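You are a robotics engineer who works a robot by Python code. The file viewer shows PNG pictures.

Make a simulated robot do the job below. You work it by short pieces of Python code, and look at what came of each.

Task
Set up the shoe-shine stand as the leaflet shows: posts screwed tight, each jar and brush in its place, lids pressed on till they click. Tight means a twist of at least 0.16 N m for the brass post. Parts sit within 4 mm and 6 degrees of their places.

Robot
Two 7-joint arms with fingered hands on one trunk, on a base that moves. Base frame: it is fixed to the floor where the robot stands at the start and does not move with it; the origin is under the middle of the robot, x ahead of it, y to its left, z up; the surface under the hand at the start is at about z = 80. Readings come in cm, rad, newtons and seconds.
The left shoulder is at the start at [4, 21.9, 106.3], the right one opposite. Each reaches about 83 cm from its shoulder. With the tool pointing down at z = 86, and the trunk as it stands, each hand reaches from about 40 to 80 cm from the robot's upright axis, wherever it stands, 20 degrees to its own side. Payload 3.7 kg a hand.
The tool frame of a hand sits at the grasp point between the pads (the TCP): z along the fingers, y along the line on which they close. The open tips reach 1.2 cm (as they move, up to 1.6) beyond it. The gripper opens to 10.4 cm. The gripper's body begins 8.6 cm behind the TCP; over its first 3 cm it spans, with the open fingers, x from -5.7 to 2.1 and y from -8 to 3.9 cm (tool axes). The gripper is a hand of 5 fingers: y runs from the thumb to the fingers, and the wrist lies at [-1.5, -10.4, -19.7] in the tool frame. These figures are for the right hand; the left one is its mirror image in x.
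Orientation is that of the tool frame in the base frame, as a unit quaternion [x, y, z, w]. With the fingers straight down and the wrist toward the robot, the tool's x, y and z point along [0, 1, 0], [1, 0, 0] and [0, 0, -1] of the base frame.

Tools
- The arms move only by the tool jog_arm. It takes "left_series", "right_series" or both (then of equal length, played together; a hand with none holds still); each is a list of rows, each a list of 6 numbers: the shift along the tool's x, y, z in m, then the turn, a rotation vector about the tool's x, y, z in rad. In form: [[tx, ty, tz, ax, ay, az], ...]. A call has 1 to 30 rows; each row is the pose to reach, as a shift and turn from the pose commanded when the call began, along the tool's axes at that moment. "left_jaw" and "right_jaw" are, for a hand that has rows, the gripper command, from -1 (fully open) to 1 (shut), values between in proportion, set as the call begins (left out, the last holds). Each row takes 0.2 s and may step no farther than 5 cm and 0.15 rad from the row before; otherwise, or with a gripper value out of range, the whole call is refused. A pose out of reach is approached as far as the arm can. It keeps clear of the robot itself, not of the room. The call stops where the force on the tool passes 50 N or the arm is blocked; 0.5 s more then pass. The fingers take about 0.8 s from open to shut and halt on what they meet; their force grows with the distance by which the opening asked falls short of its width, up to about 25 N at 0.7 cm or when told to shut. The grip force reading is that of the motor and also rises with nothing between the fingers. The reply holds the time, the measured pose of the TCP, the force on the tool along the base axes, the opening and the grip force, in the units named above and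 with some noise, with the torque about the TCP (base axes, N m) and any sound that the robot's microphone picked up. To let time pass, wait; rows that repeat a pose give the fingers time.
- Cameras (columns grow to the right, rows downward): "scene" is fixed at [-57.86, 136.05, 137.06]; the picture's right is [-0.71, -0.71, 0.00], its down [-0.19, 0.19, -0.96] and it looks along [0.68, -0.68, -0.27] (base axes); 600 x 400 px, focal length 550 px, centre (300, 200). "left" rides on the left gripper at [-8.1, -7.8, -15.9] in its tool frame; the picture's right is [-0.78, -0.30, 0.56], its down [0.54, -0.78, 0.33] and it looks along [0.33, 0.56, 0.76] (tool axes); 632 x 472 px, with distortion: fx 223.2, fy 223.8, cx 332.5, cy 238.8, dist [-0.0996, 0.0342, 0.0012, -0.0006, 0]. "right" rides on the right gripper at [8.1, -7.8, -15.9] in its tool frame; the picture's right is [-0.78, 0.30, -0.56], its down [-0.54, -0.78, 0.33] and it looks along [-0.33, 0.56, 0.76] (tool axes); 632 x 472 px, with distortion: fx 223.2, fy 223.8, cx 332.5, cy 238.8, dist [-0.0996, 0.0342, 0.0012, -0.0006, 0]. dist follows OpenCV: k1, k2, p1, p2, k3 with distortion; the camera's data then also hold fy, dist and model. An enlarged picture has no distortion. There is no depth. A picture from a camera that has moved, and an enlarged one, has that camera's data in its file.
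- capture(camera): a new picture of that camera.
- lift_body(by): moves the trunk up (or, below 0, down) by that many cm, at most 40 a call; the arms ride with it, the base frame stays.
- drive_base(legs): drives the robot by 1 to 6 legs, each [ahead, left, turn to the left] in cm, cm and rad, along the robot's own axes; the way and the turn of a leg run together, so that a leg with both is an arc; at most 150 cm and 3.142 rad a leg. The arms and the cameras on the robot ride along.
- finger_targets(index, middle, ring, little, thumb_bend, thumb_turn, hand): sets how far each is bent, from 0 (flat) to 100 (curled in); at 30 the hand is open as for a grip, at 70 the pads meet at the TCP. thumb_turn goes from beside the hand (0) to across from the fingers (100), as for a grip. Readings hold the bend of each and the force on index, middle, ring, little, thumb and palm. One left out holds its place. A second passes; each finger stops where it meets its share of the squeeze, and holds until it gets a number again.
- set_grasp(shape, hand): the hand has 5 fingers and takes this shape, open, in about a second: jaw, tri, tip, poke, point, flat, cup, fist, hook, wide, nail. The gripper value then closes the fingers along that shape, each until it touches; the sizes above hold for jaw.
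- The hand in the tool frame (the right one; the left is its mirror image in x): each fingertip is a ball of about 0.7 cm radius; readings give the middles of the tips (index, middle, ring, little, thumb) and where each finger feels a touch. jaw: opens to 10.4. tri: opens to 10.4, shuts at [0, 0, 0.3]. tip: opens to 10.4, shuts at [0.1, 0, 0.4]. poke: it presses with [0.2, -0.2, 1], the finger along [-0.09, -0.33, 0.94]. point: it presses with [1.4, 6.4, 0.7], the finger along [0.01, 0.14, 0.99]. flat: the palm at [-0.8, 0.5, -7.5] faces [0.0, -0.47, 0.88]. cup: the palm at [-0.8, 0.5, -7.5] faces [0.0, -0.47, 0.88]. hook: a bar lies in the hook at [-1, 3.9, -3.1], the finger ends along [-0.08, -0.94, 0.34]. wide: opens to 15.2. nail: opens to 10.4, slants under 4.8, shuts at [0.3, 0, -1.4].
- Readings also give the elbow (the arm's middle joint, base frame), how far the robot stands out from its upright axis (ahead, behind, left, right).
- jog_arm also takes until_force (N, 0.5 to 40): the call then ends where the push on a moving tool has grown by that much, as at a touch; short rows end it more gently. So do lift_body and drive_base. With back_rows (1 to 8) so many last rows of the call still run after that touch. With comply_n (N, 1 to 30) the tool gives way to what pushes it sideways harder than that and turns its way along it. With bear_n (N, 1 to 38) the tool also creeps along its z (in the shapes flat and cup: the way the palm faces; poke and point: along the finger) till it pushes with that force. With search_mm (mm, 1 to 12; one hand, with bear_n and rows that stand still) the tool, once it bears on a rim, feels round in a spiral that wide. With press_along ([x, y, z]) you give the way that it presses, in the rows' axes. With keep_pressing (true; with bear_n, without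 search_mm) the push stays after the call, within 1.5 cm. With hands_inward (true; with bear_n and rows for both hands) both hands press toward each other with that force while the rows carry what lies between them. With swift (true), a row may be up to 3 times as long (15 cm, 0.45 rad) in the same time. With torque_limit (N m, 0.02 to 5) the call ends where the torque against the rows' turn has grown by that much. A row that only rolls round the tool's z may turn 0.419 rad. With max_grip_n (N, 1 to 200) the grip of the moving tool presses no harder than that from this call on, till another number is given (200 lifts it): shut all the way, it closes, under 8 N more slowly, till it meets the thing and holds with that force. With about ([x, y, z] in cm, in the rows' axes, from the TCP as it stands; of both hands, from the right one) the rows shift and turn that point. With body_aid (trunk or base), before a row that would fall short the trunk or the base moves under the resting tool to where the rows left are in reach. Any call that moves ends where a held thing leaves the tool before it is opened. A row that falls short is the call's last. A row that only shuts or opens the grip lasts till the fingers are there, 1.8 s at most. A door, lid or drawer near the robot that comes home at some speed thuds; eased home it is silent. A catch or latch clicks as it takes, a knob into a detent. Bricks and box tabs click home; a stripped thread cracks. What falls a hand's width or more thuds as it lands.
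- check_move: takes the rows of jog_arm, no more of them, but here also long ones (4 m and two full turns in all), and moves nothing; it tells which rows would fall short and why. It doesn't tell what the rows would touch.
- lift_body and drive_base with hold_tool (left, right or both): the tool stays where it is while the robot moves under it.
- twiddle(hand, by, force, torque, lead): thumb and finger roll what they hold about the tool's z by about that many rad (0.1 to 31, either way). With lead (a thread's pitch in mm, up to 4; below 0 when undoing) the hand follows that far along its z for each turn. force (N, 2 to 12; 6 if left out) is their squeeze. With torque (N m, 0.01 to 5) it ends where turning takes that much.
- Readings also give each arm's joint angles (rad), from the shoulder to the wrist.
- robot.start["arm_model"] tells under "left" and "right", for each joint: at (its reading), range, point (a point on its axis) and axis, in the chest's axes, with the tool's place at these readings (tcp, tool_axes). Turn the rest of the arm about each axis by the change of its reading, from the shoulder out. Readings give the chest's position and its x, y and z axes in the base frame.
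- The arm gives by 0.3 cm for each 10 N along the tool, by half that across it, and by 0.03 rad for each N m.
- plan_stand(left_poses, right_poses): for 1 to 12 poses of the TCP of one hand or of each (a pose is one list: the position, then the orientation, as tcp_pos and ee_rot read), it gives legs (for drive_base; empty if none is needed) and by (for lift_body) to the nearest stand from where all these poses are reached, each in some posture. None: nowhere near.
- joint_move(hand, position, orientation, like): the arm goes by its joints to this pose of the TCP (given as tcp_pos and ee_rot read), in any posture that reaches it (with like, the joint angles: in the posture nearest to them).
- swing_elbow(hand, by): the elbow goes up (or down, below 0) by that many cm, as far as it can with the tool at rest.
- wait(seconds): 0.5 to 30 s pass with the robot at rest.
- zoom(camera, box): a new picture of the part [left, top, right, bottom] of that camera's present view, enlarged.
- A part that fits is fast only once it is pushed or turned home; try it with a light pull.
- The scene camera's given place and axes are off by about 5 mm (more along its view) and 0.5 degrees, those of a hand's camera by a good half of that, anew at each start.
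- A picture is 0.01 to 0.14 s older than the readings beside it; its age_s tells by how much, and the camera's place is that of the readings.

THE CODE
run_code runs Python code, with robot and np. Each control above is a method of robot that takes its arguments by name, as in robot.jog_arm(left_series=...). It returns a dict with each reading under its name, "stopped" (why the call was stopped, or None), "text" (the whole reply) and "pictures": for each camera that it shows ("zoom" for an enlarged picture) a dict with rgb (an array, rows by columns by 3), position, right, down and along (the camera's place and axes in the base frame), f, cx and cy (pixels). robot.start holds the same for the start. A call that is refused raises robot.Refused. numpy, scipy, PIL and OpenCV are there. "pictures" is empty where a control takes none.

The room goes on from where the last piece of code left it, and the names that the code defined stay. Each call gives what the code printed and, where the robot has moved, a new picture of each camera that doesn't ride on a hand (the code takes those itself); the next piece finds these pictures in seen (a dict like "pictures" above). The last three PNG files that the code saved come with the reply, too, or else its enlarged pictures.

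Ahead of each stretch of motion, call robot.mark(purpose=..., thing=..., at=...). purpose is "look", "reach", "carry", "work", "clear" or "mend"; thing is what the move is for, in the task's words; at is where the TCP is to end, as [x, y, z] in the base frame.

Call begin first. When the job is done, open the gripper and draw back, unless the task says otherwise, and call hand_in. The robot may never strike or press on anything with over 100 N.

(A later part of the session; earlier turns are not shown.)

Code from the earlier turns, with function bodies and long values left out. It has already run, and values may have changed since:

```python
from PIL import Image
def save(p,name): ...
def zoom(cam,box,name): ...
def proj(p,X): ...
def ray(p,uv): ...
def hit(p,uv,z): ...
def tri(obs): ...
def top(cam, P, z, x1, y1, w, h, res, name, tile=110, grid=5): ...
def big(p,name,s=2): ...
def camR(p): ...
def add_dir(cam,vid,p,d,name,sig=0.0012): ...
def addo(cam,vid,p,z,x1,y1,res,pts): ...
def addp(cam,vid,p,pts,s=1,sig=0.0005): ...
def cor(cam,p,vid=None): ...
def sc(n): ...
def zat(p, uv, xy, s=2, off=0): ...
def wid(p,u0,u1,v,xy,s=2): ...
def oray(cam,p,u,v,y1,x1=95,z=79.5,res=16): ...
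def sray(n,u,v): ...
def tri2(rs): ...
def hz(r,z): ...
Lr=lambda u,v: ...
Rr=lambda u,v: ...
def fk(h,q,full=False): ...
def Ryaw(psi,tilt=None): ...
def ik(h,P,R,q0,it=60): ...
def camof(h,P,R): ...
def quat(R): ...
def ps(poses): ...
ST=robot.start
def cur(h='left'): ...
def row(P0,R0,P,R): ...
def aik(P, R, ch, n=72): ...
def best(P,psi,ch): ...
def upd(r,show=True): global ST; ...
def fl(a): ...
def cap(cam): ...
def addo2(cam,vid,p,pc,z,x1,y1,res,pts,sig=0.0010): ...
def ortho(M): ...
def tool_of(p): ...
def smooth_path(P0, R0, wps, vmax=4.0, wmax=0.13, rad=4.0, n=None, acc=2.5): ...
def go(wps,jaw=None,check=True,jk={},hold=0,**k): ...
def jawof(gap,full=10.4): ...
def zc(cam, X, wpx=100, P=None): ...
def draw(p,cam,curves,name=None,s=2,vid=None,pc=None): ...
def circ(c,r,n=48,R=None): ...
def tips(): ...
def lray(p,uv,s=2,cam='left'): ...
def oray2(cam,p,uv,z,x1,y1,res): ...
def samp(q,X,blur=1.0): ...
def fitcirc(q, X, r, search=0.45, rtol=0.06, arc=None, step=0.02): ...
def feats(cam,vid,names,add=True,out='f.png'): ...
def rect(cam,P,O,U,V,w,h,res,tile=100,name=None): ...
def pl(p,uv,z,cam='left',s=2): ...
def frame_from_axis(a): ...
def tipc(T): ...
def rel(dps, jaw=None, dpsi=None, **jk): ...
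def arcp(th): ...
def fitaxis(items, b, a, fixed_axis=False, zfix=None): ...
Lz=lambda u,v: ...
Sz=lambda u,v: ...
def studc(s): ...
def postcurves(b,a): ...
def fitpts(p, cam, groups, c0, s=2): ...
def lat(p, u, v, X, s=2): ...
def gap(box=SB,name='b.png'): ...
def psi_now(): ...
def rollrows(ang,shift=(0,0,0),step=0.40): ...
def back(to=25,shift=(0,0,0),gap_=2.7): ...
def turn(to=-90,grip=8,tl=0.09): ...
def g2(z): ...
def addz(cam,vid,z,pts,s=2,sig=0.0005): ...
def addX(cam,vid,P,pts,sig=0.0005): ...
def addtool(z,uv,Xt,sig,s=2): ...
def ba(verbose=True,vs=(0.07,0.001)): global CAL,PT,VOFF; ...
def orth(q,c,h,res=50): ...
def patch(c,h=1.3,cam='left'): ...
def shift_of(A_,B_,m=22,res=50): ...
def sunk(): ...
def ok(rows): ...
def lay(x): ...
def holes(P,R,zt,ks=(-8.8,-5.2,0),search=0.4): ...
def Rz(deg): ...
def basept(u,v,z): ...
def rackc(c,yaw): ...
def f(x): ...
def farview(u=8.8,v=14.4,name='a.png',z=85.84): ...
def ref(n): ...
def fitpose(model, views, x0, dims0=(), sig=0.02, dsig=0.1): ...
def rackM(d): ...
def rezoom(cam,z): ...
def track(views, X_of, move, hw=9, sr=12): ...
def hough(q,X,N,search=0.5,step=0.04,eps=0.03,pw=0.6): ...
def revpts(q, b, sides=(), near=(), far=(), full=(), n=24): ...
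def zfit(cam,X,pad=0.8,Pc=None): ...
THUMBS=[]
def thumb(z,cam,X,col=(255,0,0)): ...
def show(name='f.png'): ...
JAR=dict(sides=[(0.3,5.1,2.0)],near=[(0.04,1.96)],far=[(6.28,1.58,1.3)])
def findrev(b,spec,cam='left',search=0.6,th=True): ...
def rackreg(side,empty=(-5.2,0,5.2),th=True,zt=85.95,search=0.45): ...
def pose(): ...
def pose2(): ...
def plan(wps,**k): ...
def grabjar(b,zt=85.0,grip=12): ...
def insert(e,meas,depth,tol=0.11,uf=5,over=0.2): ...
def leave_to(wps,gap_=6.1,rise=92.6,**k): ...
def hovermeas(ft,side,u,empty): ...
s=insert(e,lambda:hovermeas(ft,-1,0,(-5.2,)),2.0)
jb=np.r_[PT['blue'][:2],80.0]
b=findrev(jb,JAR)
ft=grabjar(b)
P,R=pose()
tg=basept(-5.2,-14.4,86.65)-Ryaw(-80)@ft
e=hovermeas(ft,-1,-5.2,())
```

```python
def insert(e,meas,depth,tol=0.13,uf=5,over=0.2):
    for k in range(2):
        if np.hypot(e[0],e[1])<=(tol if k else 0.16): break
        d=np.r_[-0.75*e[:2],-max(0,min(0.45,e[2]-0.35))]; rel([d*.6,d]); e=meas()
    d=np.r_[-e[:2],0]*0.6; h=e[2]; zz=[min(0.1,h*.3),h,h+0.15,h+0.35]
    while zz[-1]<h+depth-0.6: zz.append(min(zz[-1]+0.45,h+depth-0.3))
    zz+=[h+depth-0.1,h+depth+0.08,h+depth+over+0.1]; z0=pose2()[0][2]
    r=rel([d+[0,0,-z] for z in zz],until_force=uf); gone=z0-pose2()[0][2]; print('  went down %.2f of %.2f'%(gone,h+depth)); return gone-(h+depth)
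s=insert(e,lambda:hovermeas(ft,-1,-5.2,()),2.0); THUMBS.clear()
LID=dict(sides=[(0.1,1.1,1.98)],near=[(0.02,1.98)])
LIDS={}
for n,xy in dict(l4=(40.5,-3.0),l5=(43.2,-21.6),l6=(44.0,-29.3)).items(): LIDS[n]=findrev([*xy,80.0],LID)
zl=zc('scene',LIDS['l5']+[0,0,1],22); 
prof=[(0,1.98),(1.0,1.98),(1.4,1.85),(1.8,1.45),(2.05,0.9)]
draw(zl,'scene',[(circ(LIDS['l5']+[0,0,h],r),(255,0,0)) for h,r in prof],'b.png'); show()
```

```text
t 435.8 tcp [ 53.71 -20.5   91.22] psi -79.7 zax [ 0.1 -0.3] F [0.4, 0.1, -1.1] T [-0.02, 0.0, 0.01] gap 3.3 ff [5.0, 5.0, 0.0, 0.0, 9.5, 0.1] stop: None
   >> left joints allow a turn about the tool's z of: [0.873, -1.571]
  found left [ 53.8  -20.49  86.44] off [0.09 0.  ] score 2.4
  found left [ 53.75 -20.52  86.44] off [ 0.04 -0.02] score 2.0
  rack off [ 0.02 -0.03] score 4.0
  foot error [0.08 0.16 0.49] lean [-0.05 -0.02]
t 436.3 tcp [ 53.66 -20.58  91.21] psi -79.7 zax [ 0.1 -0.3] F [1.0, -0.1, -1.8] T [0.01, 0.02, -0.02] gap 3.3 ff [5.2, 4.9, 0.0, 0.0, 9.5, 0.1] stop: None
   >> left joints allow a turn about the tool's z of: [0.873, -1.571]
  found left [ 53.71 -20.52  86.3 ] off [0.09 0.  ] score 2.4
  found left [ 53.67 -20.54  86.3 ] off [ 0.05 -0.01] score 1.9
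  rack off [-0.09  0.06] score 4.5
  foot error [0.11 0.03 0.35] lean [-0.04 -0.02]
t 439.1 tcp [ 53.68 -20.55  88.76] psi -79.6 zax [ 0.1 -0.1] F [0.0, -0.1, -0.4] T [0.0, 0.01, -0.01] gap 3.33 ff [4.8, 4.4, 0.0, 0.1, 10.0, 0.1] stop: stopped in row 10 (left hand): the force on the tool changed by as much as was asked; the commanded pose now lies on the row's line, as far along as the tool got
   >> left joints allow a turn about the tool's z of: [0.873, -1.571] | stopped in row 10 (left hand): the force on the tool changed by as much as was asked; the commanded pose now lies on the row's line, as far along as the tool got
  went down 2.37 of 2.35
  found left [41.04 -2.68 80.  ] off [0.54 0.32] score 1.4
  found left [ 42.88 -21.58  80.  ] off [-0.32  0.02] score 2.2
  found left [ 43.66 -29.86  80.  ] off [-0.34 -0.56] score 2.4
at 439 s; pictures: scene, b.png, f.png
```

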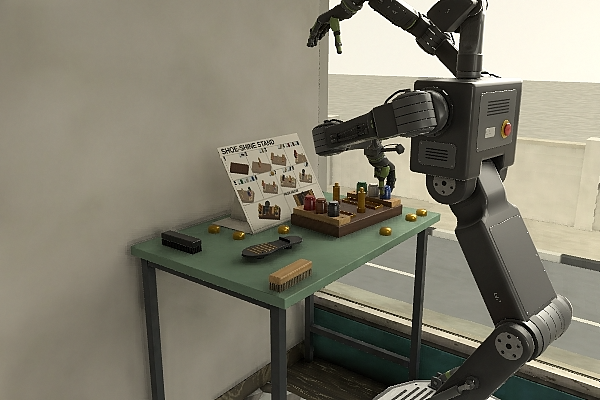

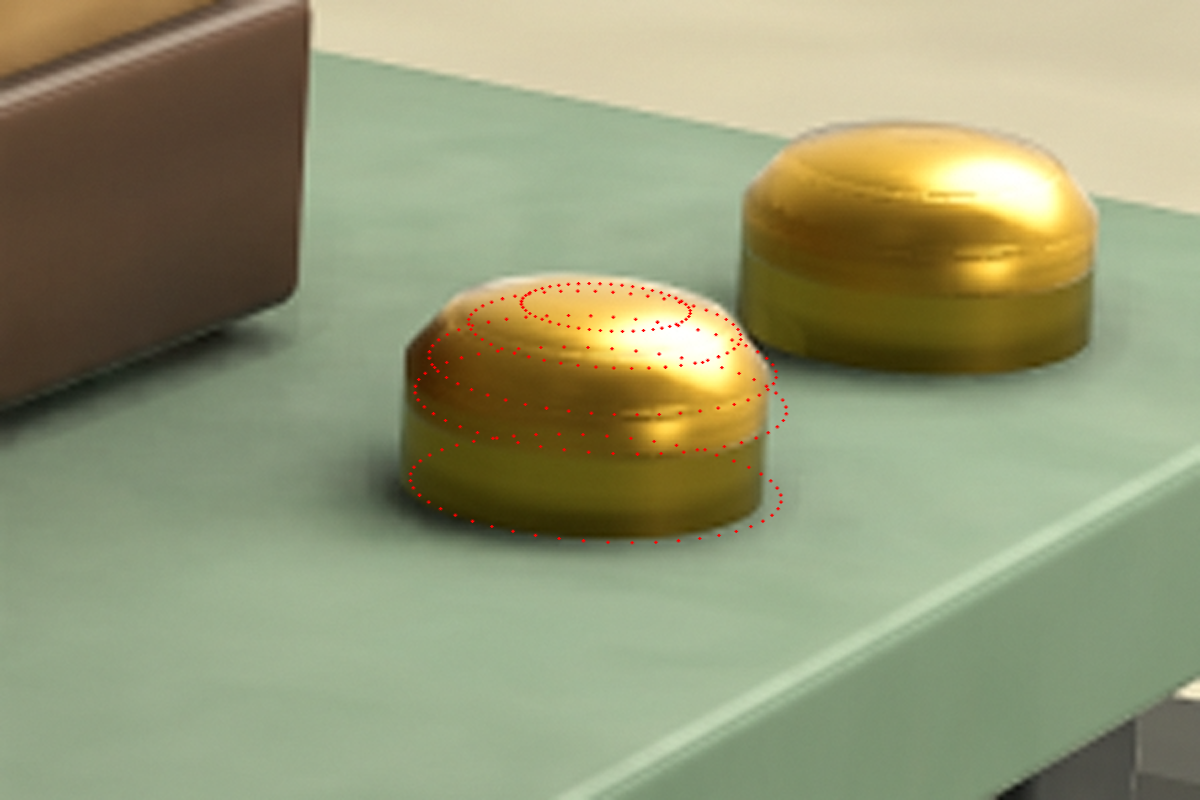

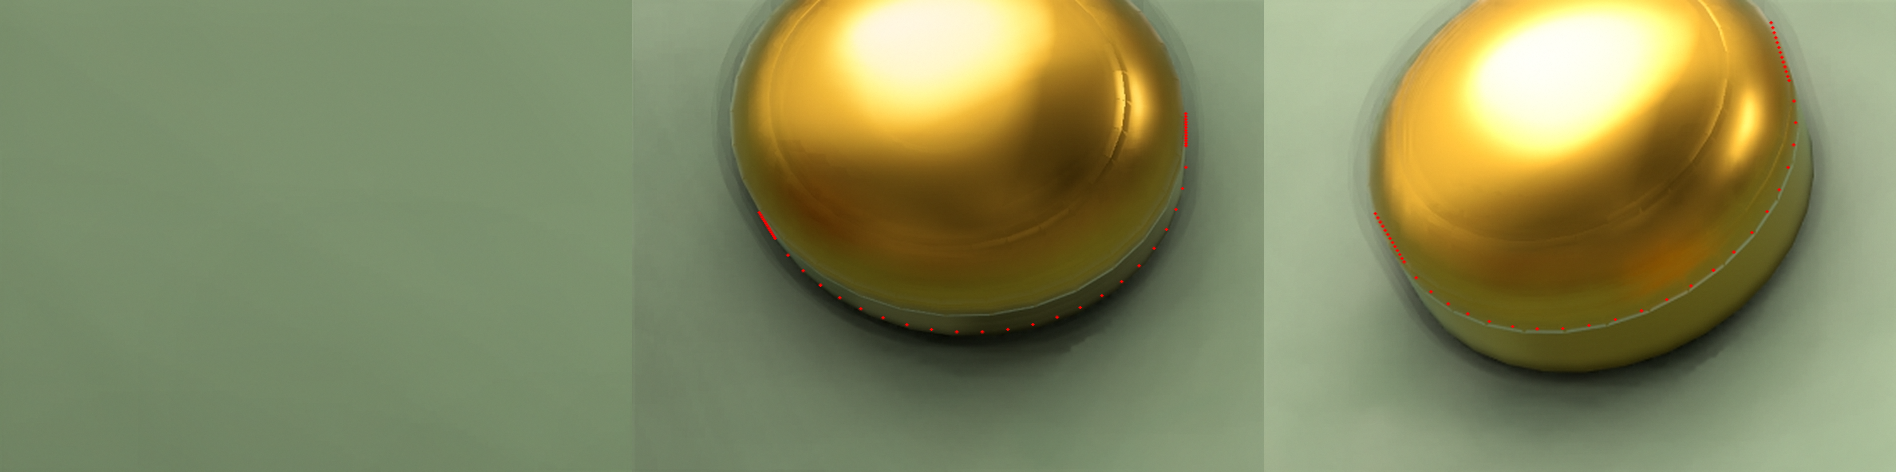

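```python
import inspect
THUMBS.clear()
p=cap('left'); big(p,'a.png',2)
s=cap('scene'); big(s,'b.png',2)
r_=cap('right'); big(r_,'c.png',2)
print(pose())
```

```text
(array([ 53.51, -20.59,  88.93]), array([[ 0.98,  0.18,  0.  ],
       [ 0.18, -0.98, -0.01],
       [ 0.  ,  0.01, -1.  ]]))
at 439 s; pictures: a.png, b.png, c.png
```

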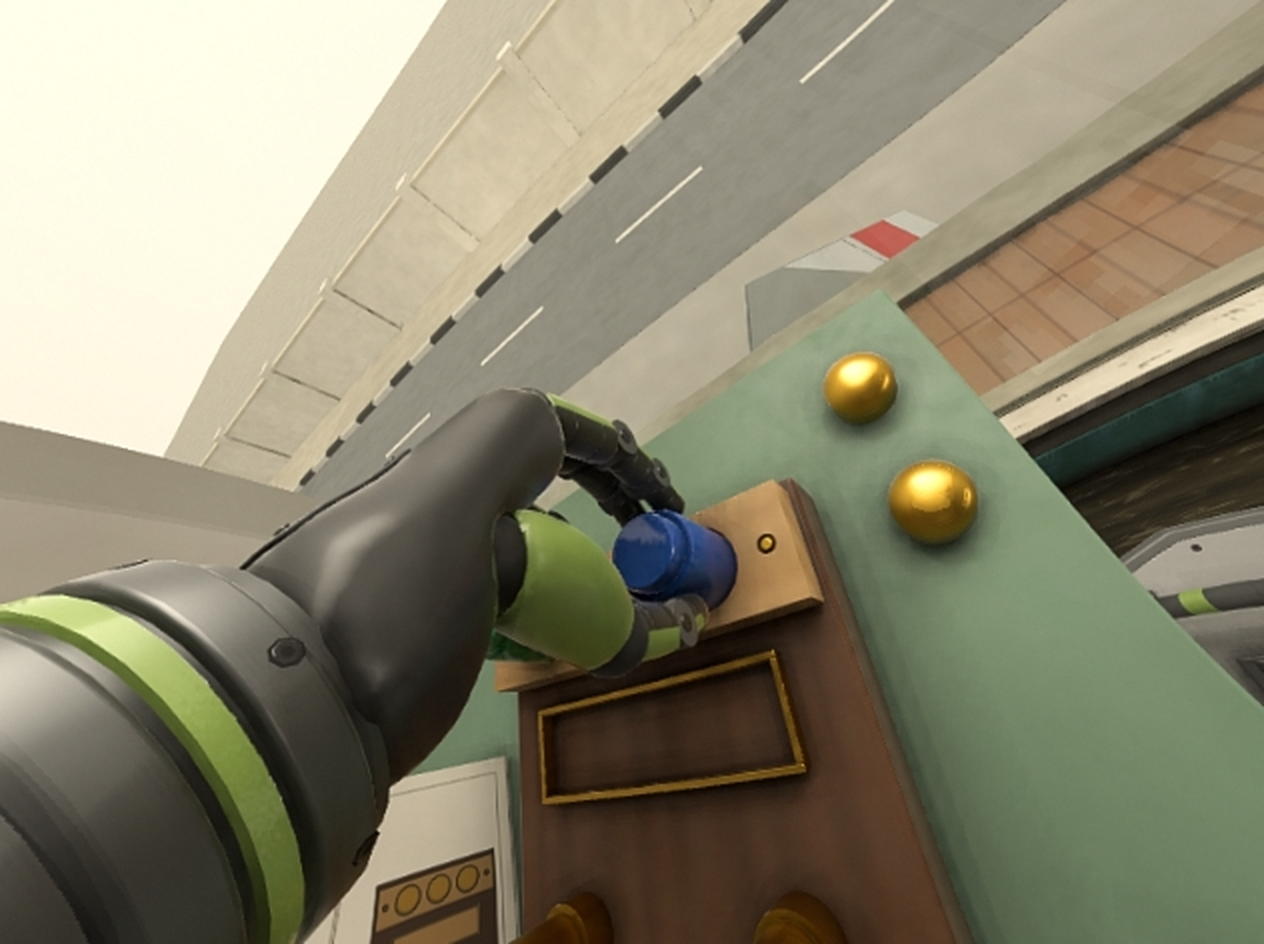

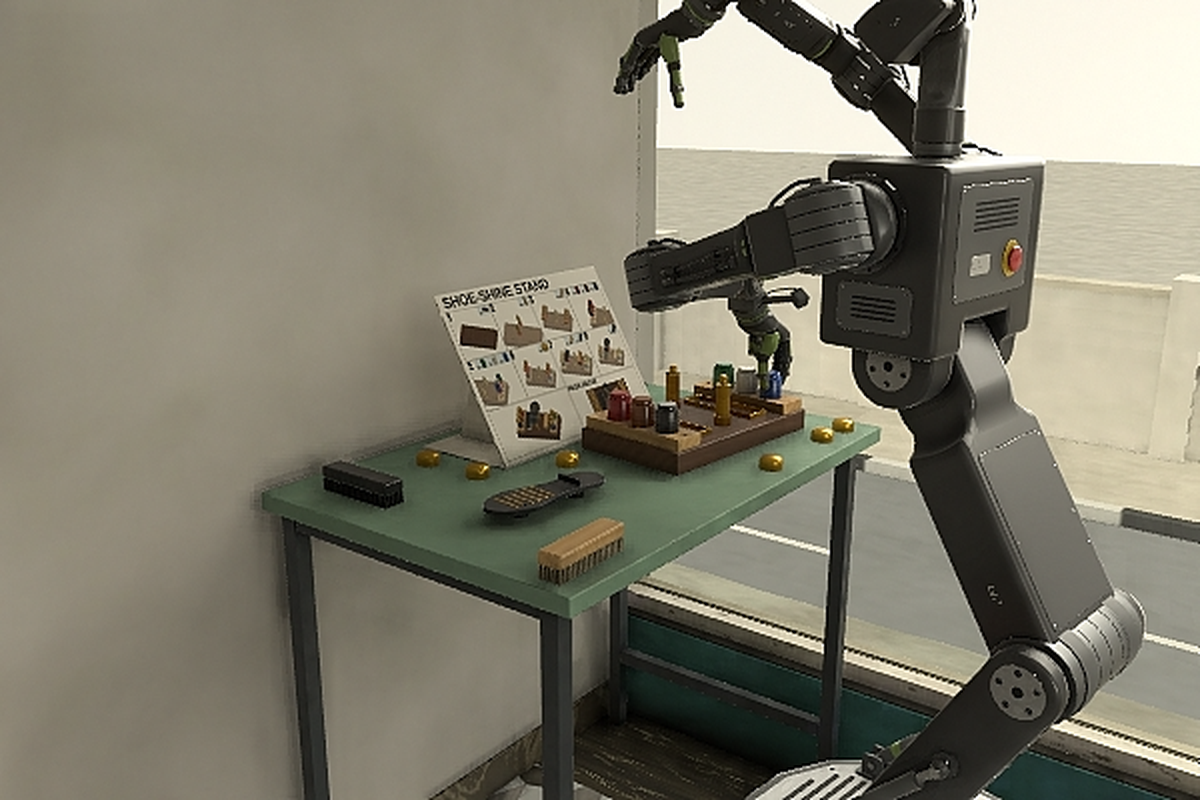

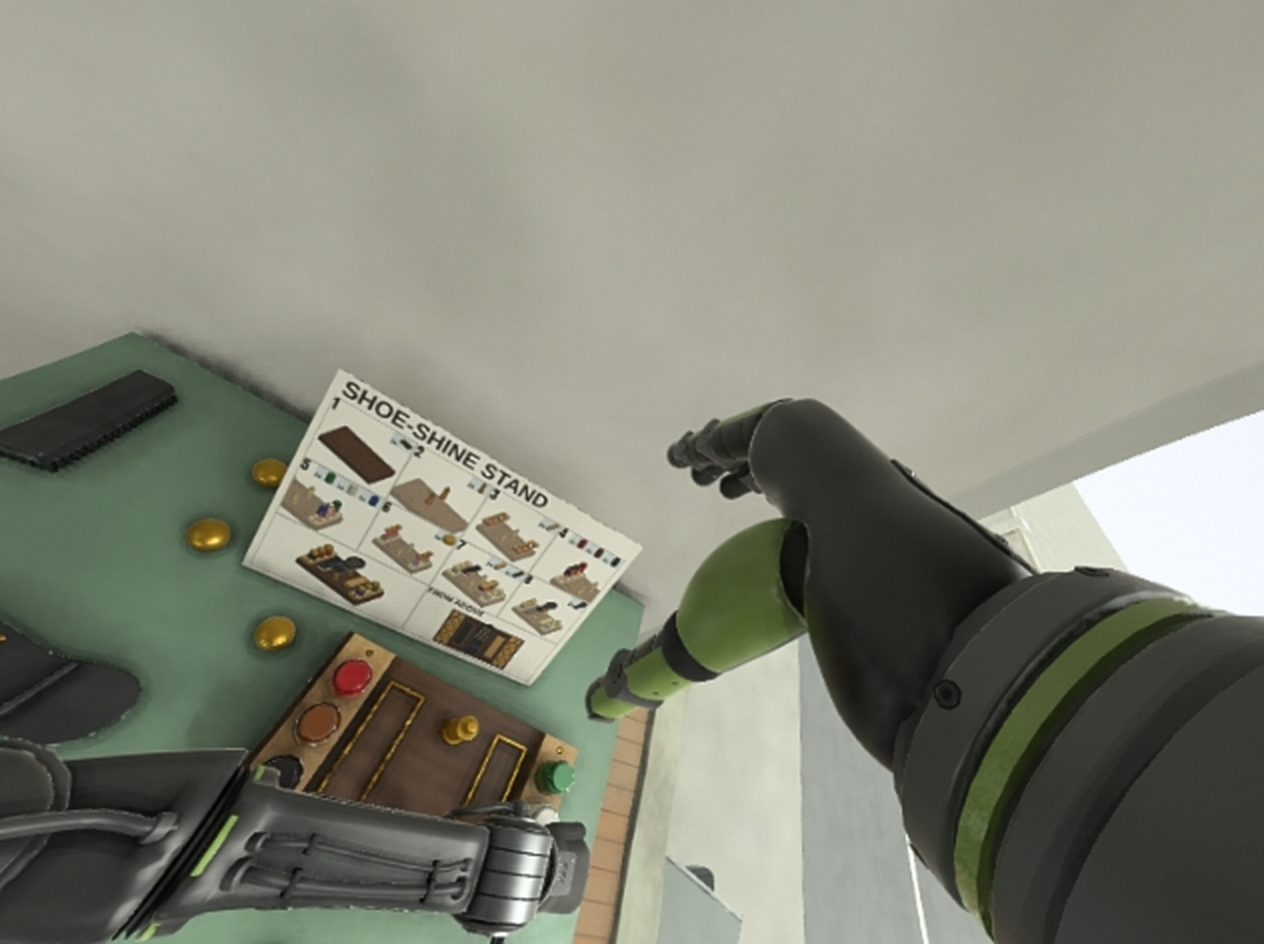

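```python
z5=zc('left',[43.05,-21.55,81],70); z6=zc('left',[43.9,-29.3,81],70)
zs=zc('scene',[40.5,-3.0,81],24); zs2=zc('scene',[70.8,32.75,81],24)
def lidcurves(b):
    b=np.array(b,float)
    return [(circ(b,1.98,60),(255,0,0)),(circ(b+[0,0,1.35],1.98,60),(0,255,255)),(b+[0,0,2.1],(255,0,255))]
a=draw(z5,'left',lidcurves([43.05,-21.55,80])); b=draw(z6,'left',lidcurves([43.9,-29.3,80]))
Image.fromarray(np.hstack([a[:,200:1100],b[:,200:1100]])).save('a.png')
a=draw(zs,'scene',lidcurves([40.5,-3.0,80])[2:]); b=draw(zs2,'scene',lidcurves([70.8,32.75,80])[2:])
Image.fromarray(np.vstack([a,b])).save('b.png')
```

```text
at 439 s; pictures: a.png, b.png
```

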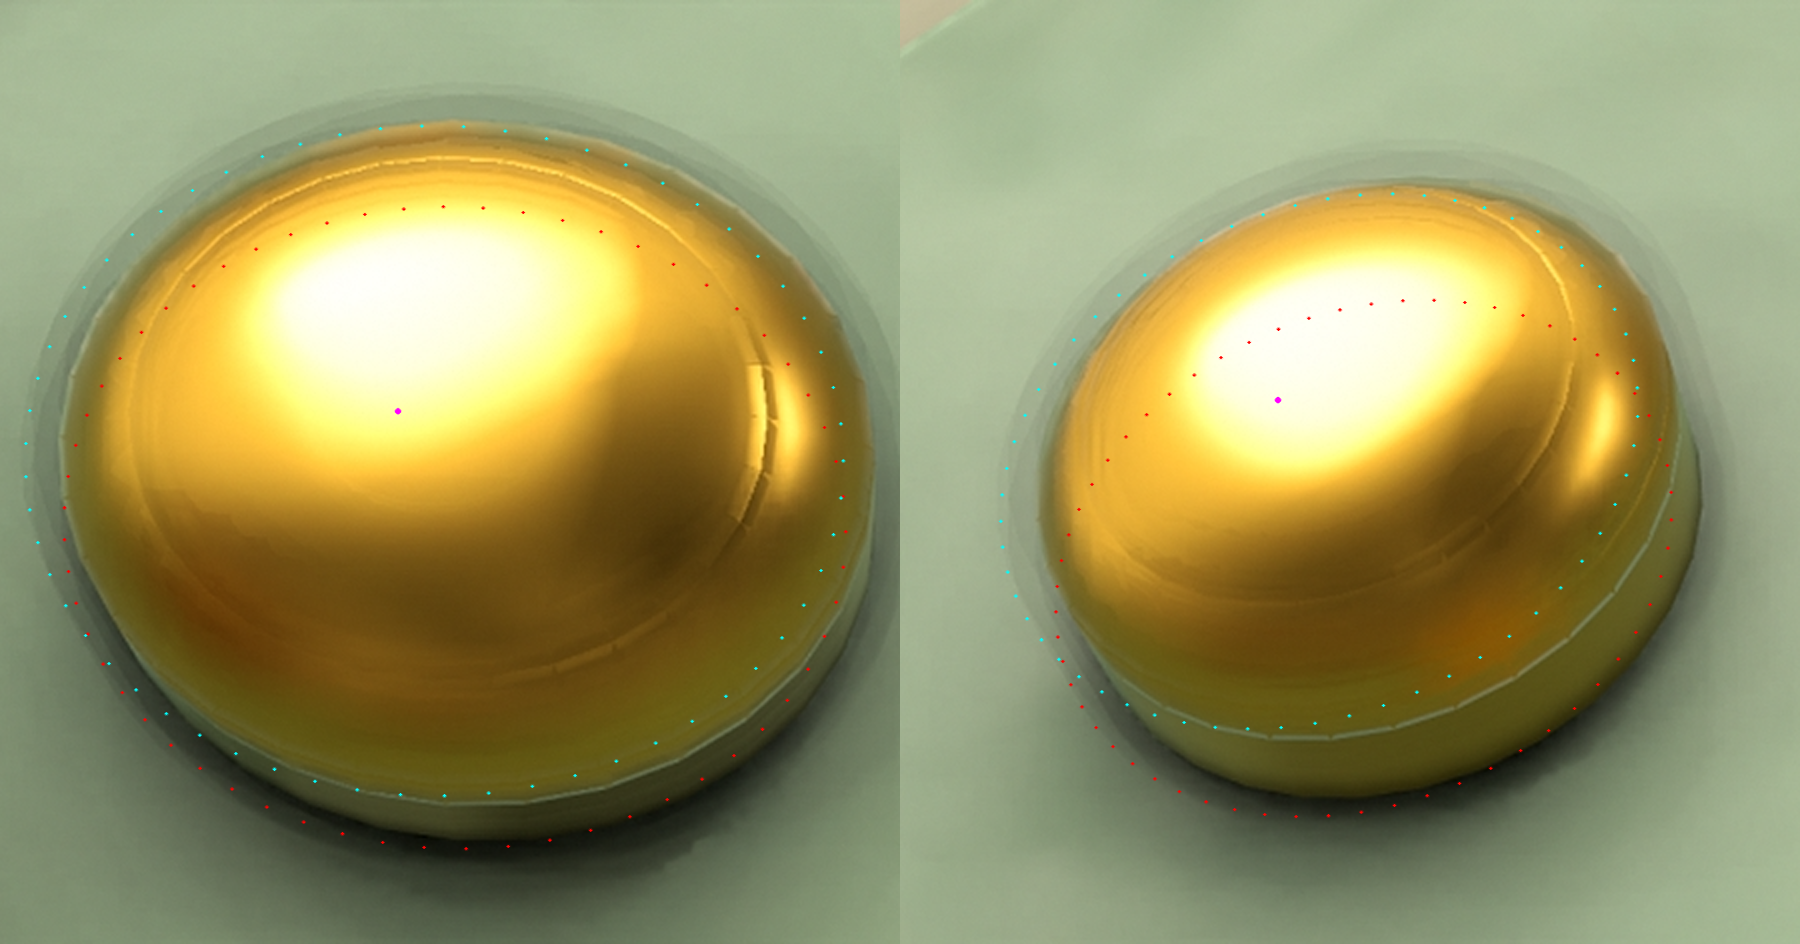

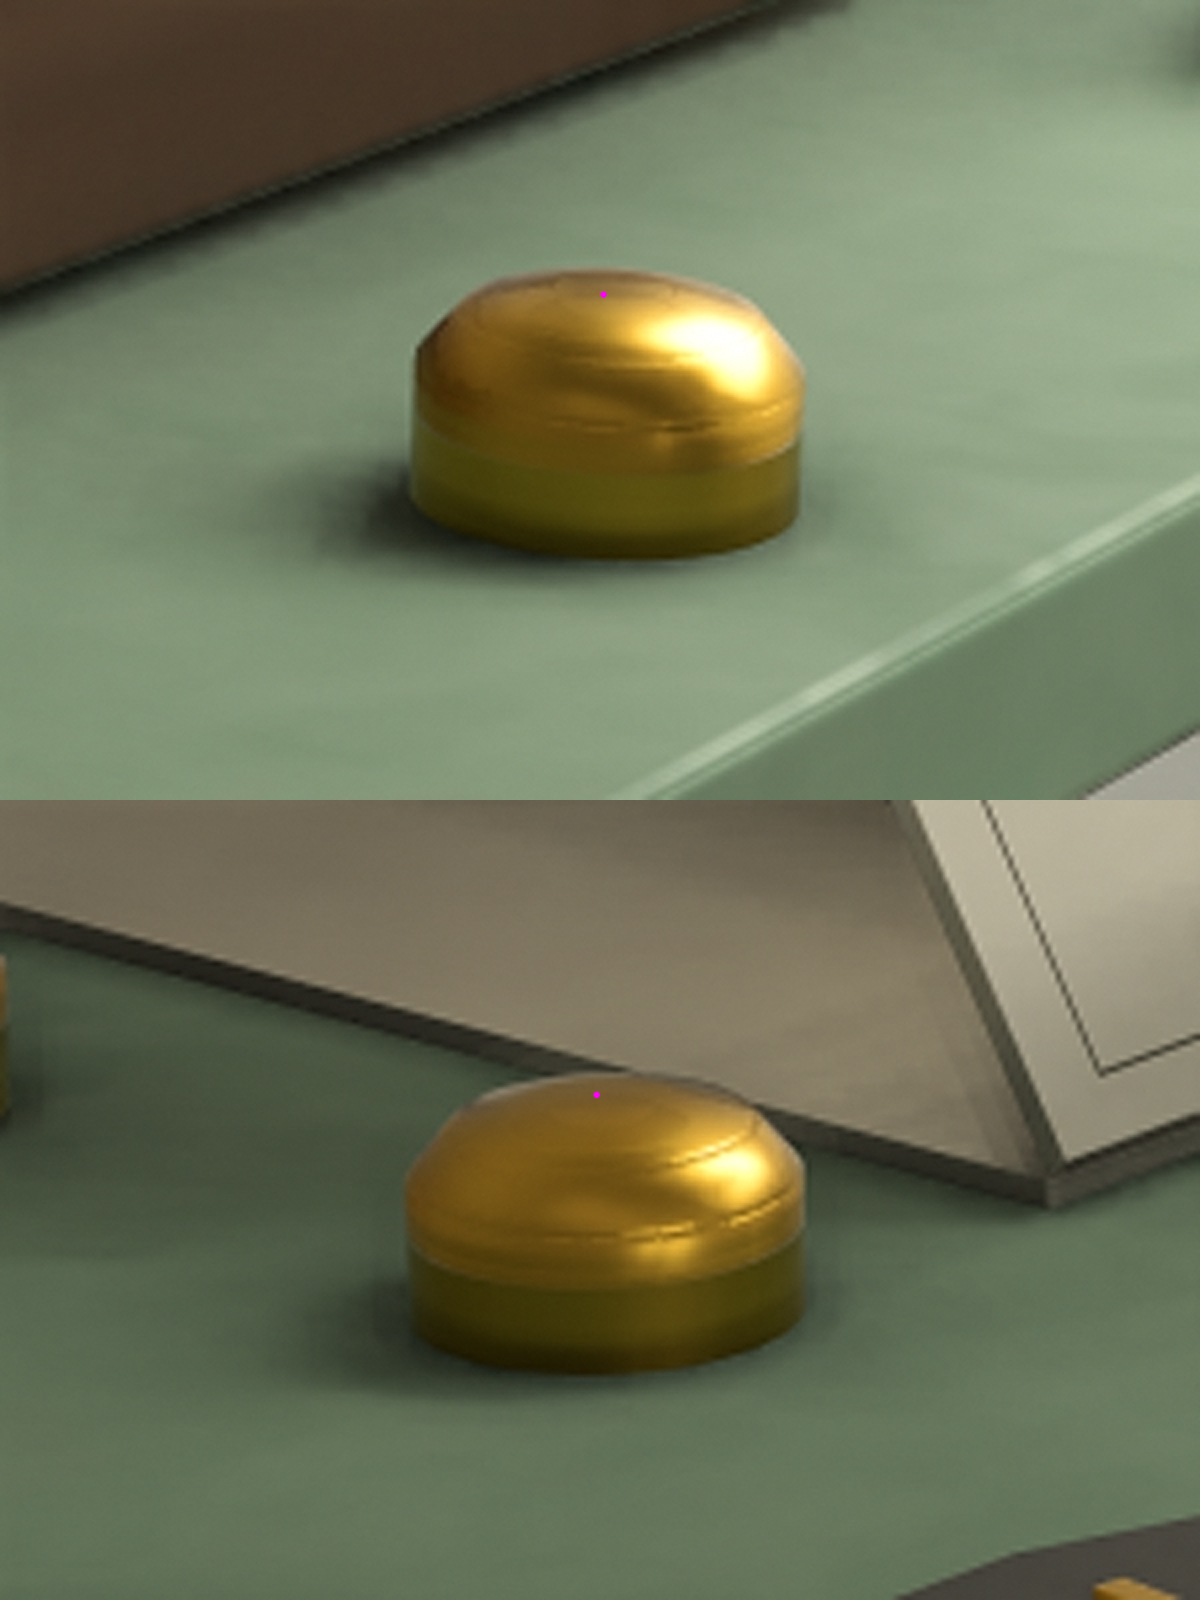

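```python
def lidspec(r=1.96): return dict(sides=[(0.1,1.3,r)],near=[(0.02,r-0.01),(0.87,r)],far=[(1.37,r,1.3)])
for r in (1.9,1.93,1.96,1.99):
    for z,b in ((z5,[43.0,-21.6,80]),(z6,[43.7,-29.4,80])):
        q=cor('left',z); X,N=revpts(q,np.array(b,float),**lidspec(r)); o,s=hough(q,X,N,0.5); print(r,np.array(b)+o,round(s,2))
LID=lidspec(1.95)
b5=findrev([43.0,-21.6,80],LID); b6=findrev([43.7,-29.4,80],LID); show('a.png')
ch=np.array(ST['chest position'])
for nm,P,ps in [('l5',[43,-21.6,81.4],[-60,-70,-80,-90,-100,-115]),('l6',[43.7,-29.4,81.4],[-60,-70,-80,-90,-100]),('l4',[40.5,-3,81.4],[-60,-70,-80,-90,-100]),('far',basept(5.2,-14.4,90.7),[-50,-60,-70,-80,-90]),('mid',basept(0,-14.4,90.7),[-50,-60,-70,-80,-90,-100]),('near',basept(-5.2,-14.4,90.7),[-60,-70,-80,-90,-100])]:
    print(nm,[(p_,round(float(best(np.array(P,float),p_,ch)[0]),2)) for p_ in ps])
```

```text
1.9 [ 42.92 -21.46  80.  ] 1.9
1.9 [ 43.66 -29.31  80.  ] 1.96
1.93 [ 42.9  -21.49  80.  ] 2.12
1.93 [ 43.67 -29.28  80.  ] 2.17
1.96 [ 42.9  -21.52  80.  ] 1.87
1.96 [ 43.67 -29.3   80.  ] 2.05
1.99 [ 42.84 -21.4   80.  ] 1.75
1.99 [ 43.72 -29.39  80.  ] 1.63
  found left [ 42.9  -21.51  80.  ] off [-0.1   0.09] score 2.0
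  found left [ 43.68 -29.29  80.  ] off [-0.02  0.11] score 2.3
l5 [(-60, 0.33), (-70, 0.35), (-80, 0.35), (-90, 0.35), (-100, 0.32), (-115, 0.27)]
l6 [(-60, 0.08), (-70, 0.09), (-80, 0.09), (-90, 0.07), (-100, 0.04)]
l4 [(-60, 0.48), (-70, 0.52), (-80, 0.56), (-90, 0.62), (-100, 0.68)]
far [(-50, 0.25), (-60, 0.25), (-70, 0.22), (-80, 0.18), (-90, 0.09)]
mid [(-50, 0.31), (-60, 0.32), (-70, 0.32), (-80, 0.3), (-90, 0.26), (-100, 0.2)]
near [(-60, 0.35), (-70, 0.36), (-80, 0.36), (-90, 0.33), (-100, 0.3)]
at 439 s; pictures: a.png
```

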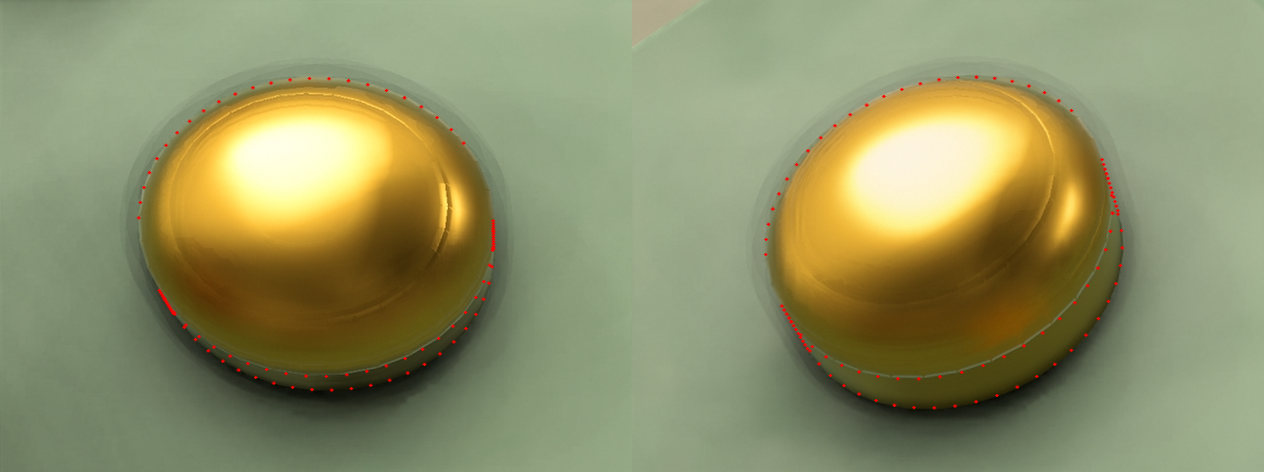

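```python
LID=lidspec(1.935)
L5=np.array([42.9,-21.5,80]); L6=np.array([43.67,-29.29,80])
def tcp_for(b,psi,z): 
    R=Ryaw(psi); return np.r_[np.asarray(b,float)[:2]+0.15*R[:2,1],z]
robot.mark(purpose='reach',thing='lid',at=fl(tcp_for(L5,-108,81.3)))
leave_to([(tcp_for(L5,-108,92.0)+[0.3,0,0],-105,3.5),(tcp_for(L5,-108,84.0),-108)],gap_=5.9,rise=91.4)
print(ST['left_fingertips'],pose())
b=findrev(L5,LID); 
p=cap('left'); big(p,'a.png',2); show('b.png')
```

```text
t 442.2 tcp [ 42.82 -21.79  83.82] psi -108.2 zax [-0.1  0.1] F [-0.3, -0.5, -0.1] T [-0.03, 0.01, -0.01] gap 5.77 ff [0.0, 0.0, 0.1, 0.0, 0.0, 0.0] stop: None
   >> left joints allow a turn about the tool's z of: [0.698, -1.571]
[[-0.99, 3.63, 0.43], [0.89, 3.62, 0.47], [2.45, -0.7, -5.67], [3.67, -0.94, -6.21], [0.04, -3.78, 0.32]] (array([ 42.69, -21.73,  84.1 ]), array([[ 0.95, -0.31, -0.  ],
       [-0.31, -0.95, -0.  ],
       [-0.  ,  0.  , -1.  ]]))
  found left [ 43.05 -21.53  80.  ] off [ 0.15 -0.03] score 2.5
at 442 s; pictures: scene, a.png, b.png
```

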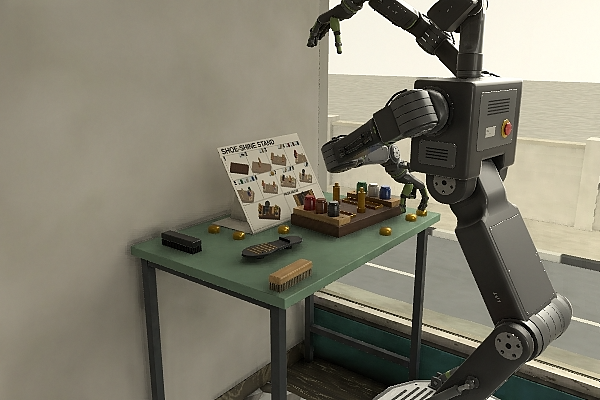

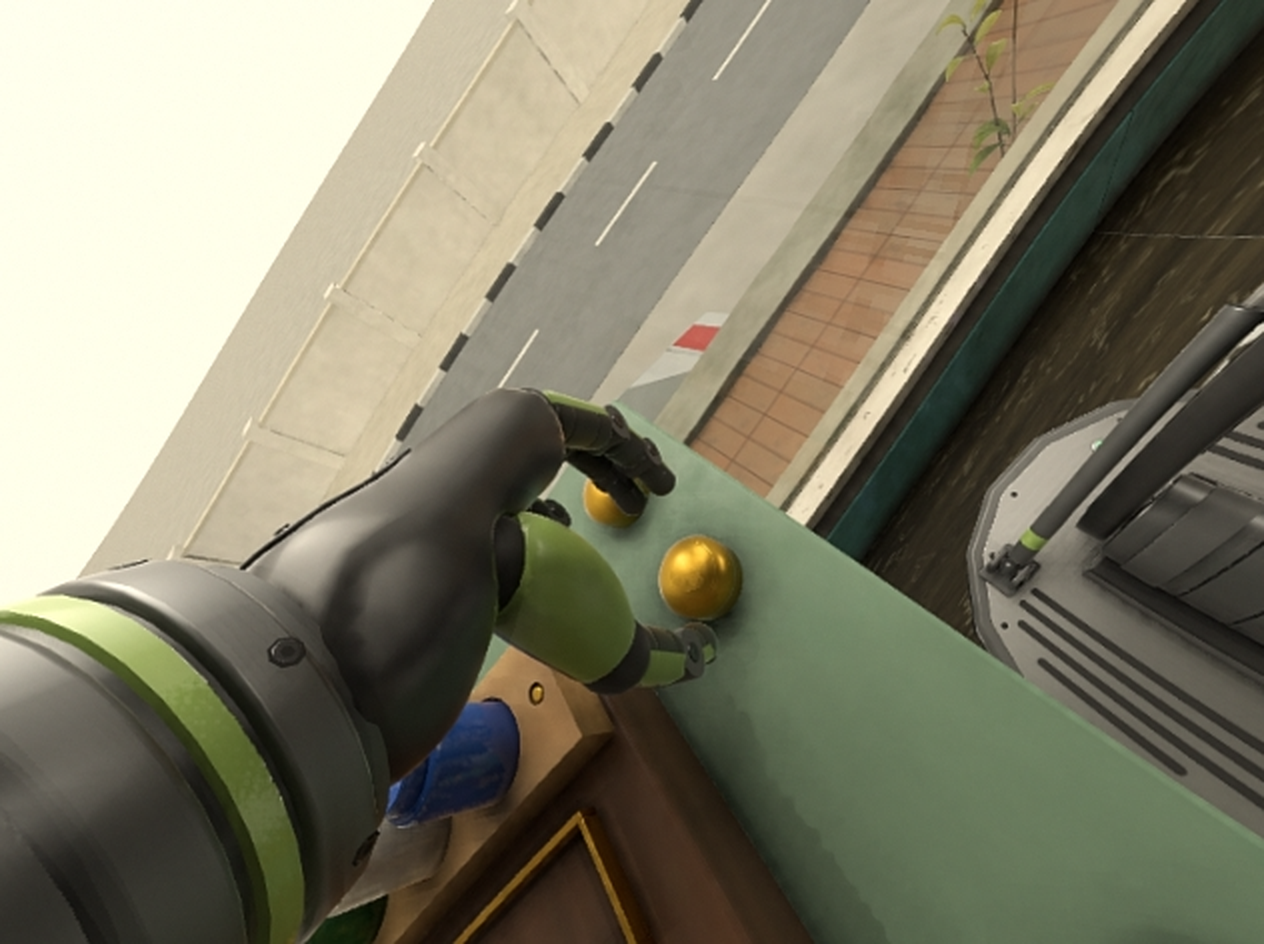

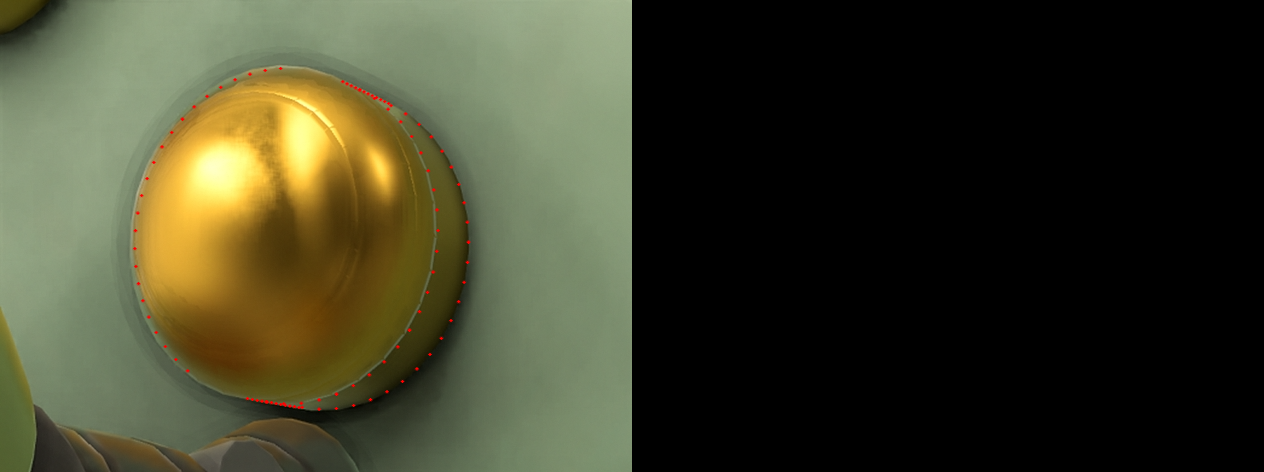

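```python
def downlid(b,zt=81.33):
    P,R=pose(); z0=pose2()[0][2]; d=np.r_[b[:2]+0.12*R[:2,1]-P[:2],0]*0.85; dz=zt-z0
    r=rel([d*.7+[0,0,dz*.25],d+[0,0,dz*.6],d+[0,0,dz*.85],d+[0,0,dz]],until_force=2.5)
    print(pose()[0],ST.get('left_touch')); return r
downlid(b)
zs=zc('scene',[42.9,-21.5,81.5],36); big(zs,'a.png',2)
```

```text
t 443.8 tcp [ 43.04 -21.57  81.19] psi -108.2 zax [-0.1  0.1] F [0.2, 0.4, -0.7] T [0.0, 0.01, 0.0] gap 5.77 ff [0.0, 0.0, 0.0, 0.1, 0.1, 0.1] stop: None
   >> left joints allow a turn about the tool's z of: [0.698, -1.571]
[ 43.   -21.43  81.25] None
at 444 s; pictures: scene, a.png
```

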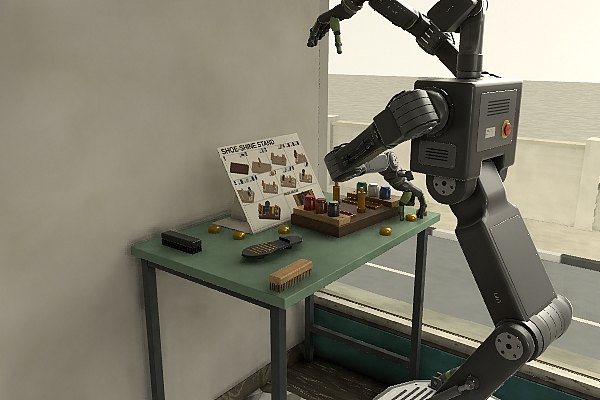

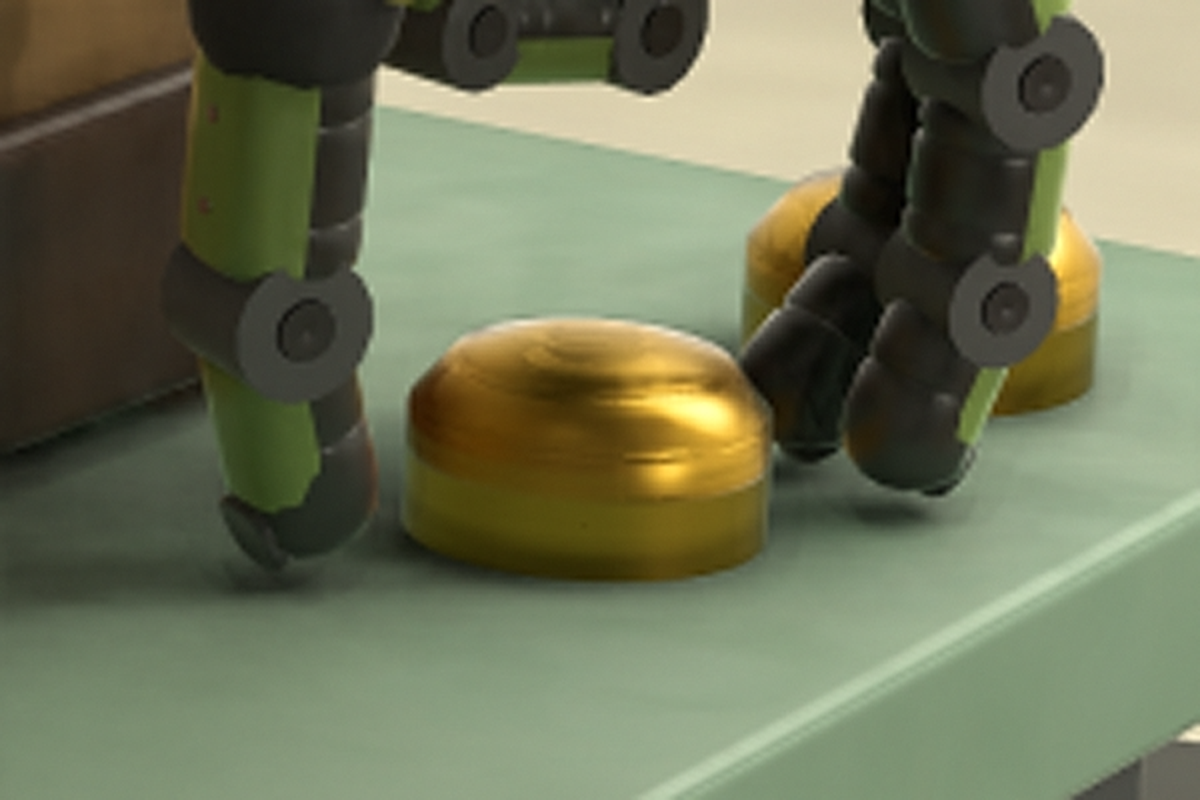

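```python
upd(robot.jog_arm(left_series=[[0]*6]*2,left_jaw=1.0,max_grip_n=18)); print(ST.get('left_touch'),ST['left_fingertips'])
P,R=pose(); print(P)
f=findrev([P[0],P[1],80.0],LID); ftl=R.T@(f-P); print('foot in tool',ftl)
zs=zc('scene',[42.9,-21.5,81.5],36); big(zs,'a.png',2); show('b.png')
```

```text
t 445.5 tcp [ 43.03 -21.57  81.19] psi -108.2 zax [-0.1  0.1] F [-0.3, 0.9, 0.2] T [0.02, 0.02, -0.05] gap 3.38 ff [5.0, 5.6, 0.0, 0.0, 10.4, 0.1] stop: None
   >> left joints allow a turn about the tool's z of: [0.698, -1.571]
[[-0.7, 1.78, 0.45], [0.67, 1.93, 0.32], None, None, [-0.08, -1.95, 0.3]] [[-0.87, 2.29, 0.43], [0.84, 2.35, 0.29], [2.53, -0.78, -5.88], [3.62, -0.79, -6.55], [-0.04, -2.46, 0.21]]
[ 43.   -21.44  81.25]
  found left [ 43.11 -21.52  80.  ] off [ 0.11 -0.08] score 2.3
foot in tool [0.13 0.04 1.25]
at 445 s; pictures: scene, a.png, b.png
```

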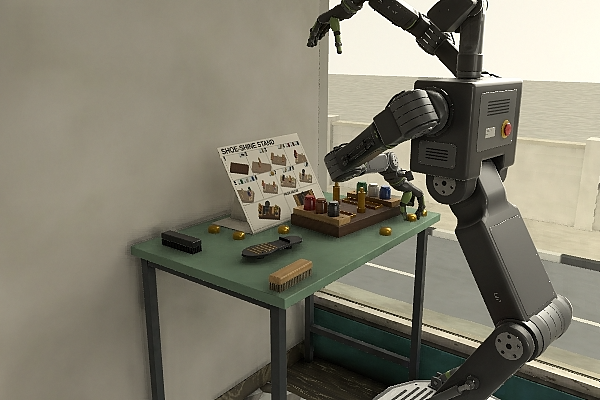

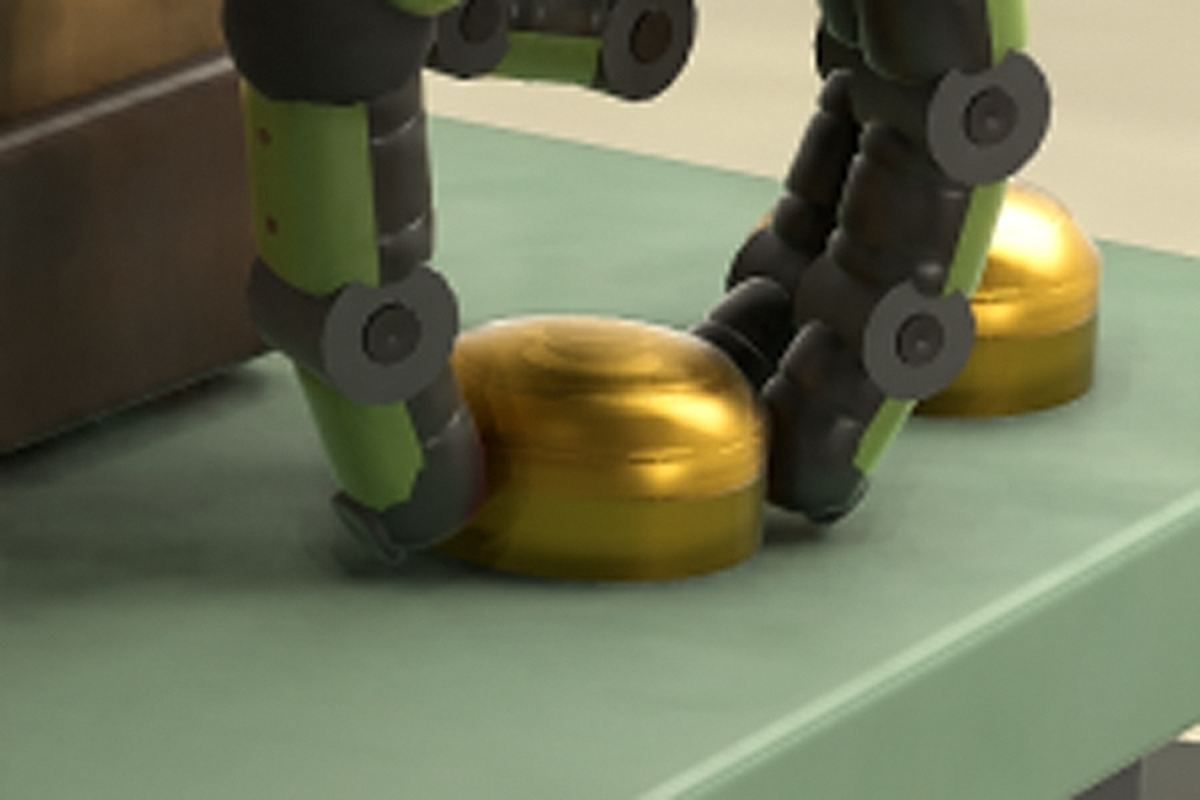

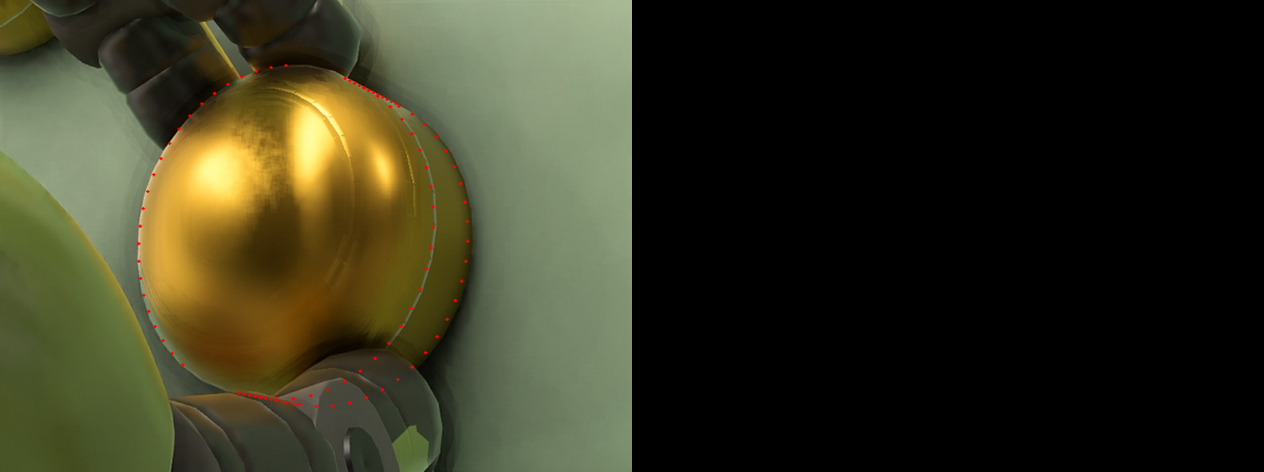

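```python
JB=basept(-5.2,-14.4,84.0)
def lidtcp(J,psi,zb,ft): return np.r_[J[:2],zb]-Ryaw(psi)@ft
robot.mark(purpose='carry',thing='lid',at=fl(lidtcp(JB,-92,89.4,ftl)))
P,R=pose2(); T=lidtcp(JB,-92,91.05,ftl)
go([([P[0],P[1],94.2],-102,3.5),(T+[0,0,1.7],-92,1.5),(T,-92)],vmax=3.6,acc=1.8)
print(ST['left_grip_force'],ST.get('left_touch'))
P,R=pose(); f=findrev(P+R@ftl,LID,search=0.3); print(R.T@(f-P))
zl=zc('left',JB+[0,0,5.5],90); zs=zc('scene',JB+[0,0,6.5],30)
cv=[(circ(f,1.935,48),(255,0,0)),(circ(JB+[0,0,5.4],2.0,48),(0,255,255)),(circ(JB+[0,0,6.35],1.62,48),(255,0,255))]
draw(zl,'left',cv,'a.png'); draw(zs,'scene',cv,'b.png'); show('c.png')
```

```text
t 447.6 tcp [ 53.69 -20.56  92.51] psi -92.1 zax [-0.1 -0.2] F [0.1, -0.2, 0.9] T [-0.05, -0.01, 0.03] gap 3.05 ff [7.0, 8.1, 0.1, 0.0, 15.4, 0.1] stop: None
   >> left joints allow a turn about the tool's z of: [0.698, -1.745]
18.0 [[-0.65, 1.82, 0.39], [0.78, 1.88, 0.43], None, None, [-0.02, -1.9, 0.35]]
  found left [ 53.66 -20.64  91.36] off [-0.02  0.06] score 2.1
[ 0.11 -0.02  1.25]
at 448 s; pictures: scene, a.png, b.png, c.png
```

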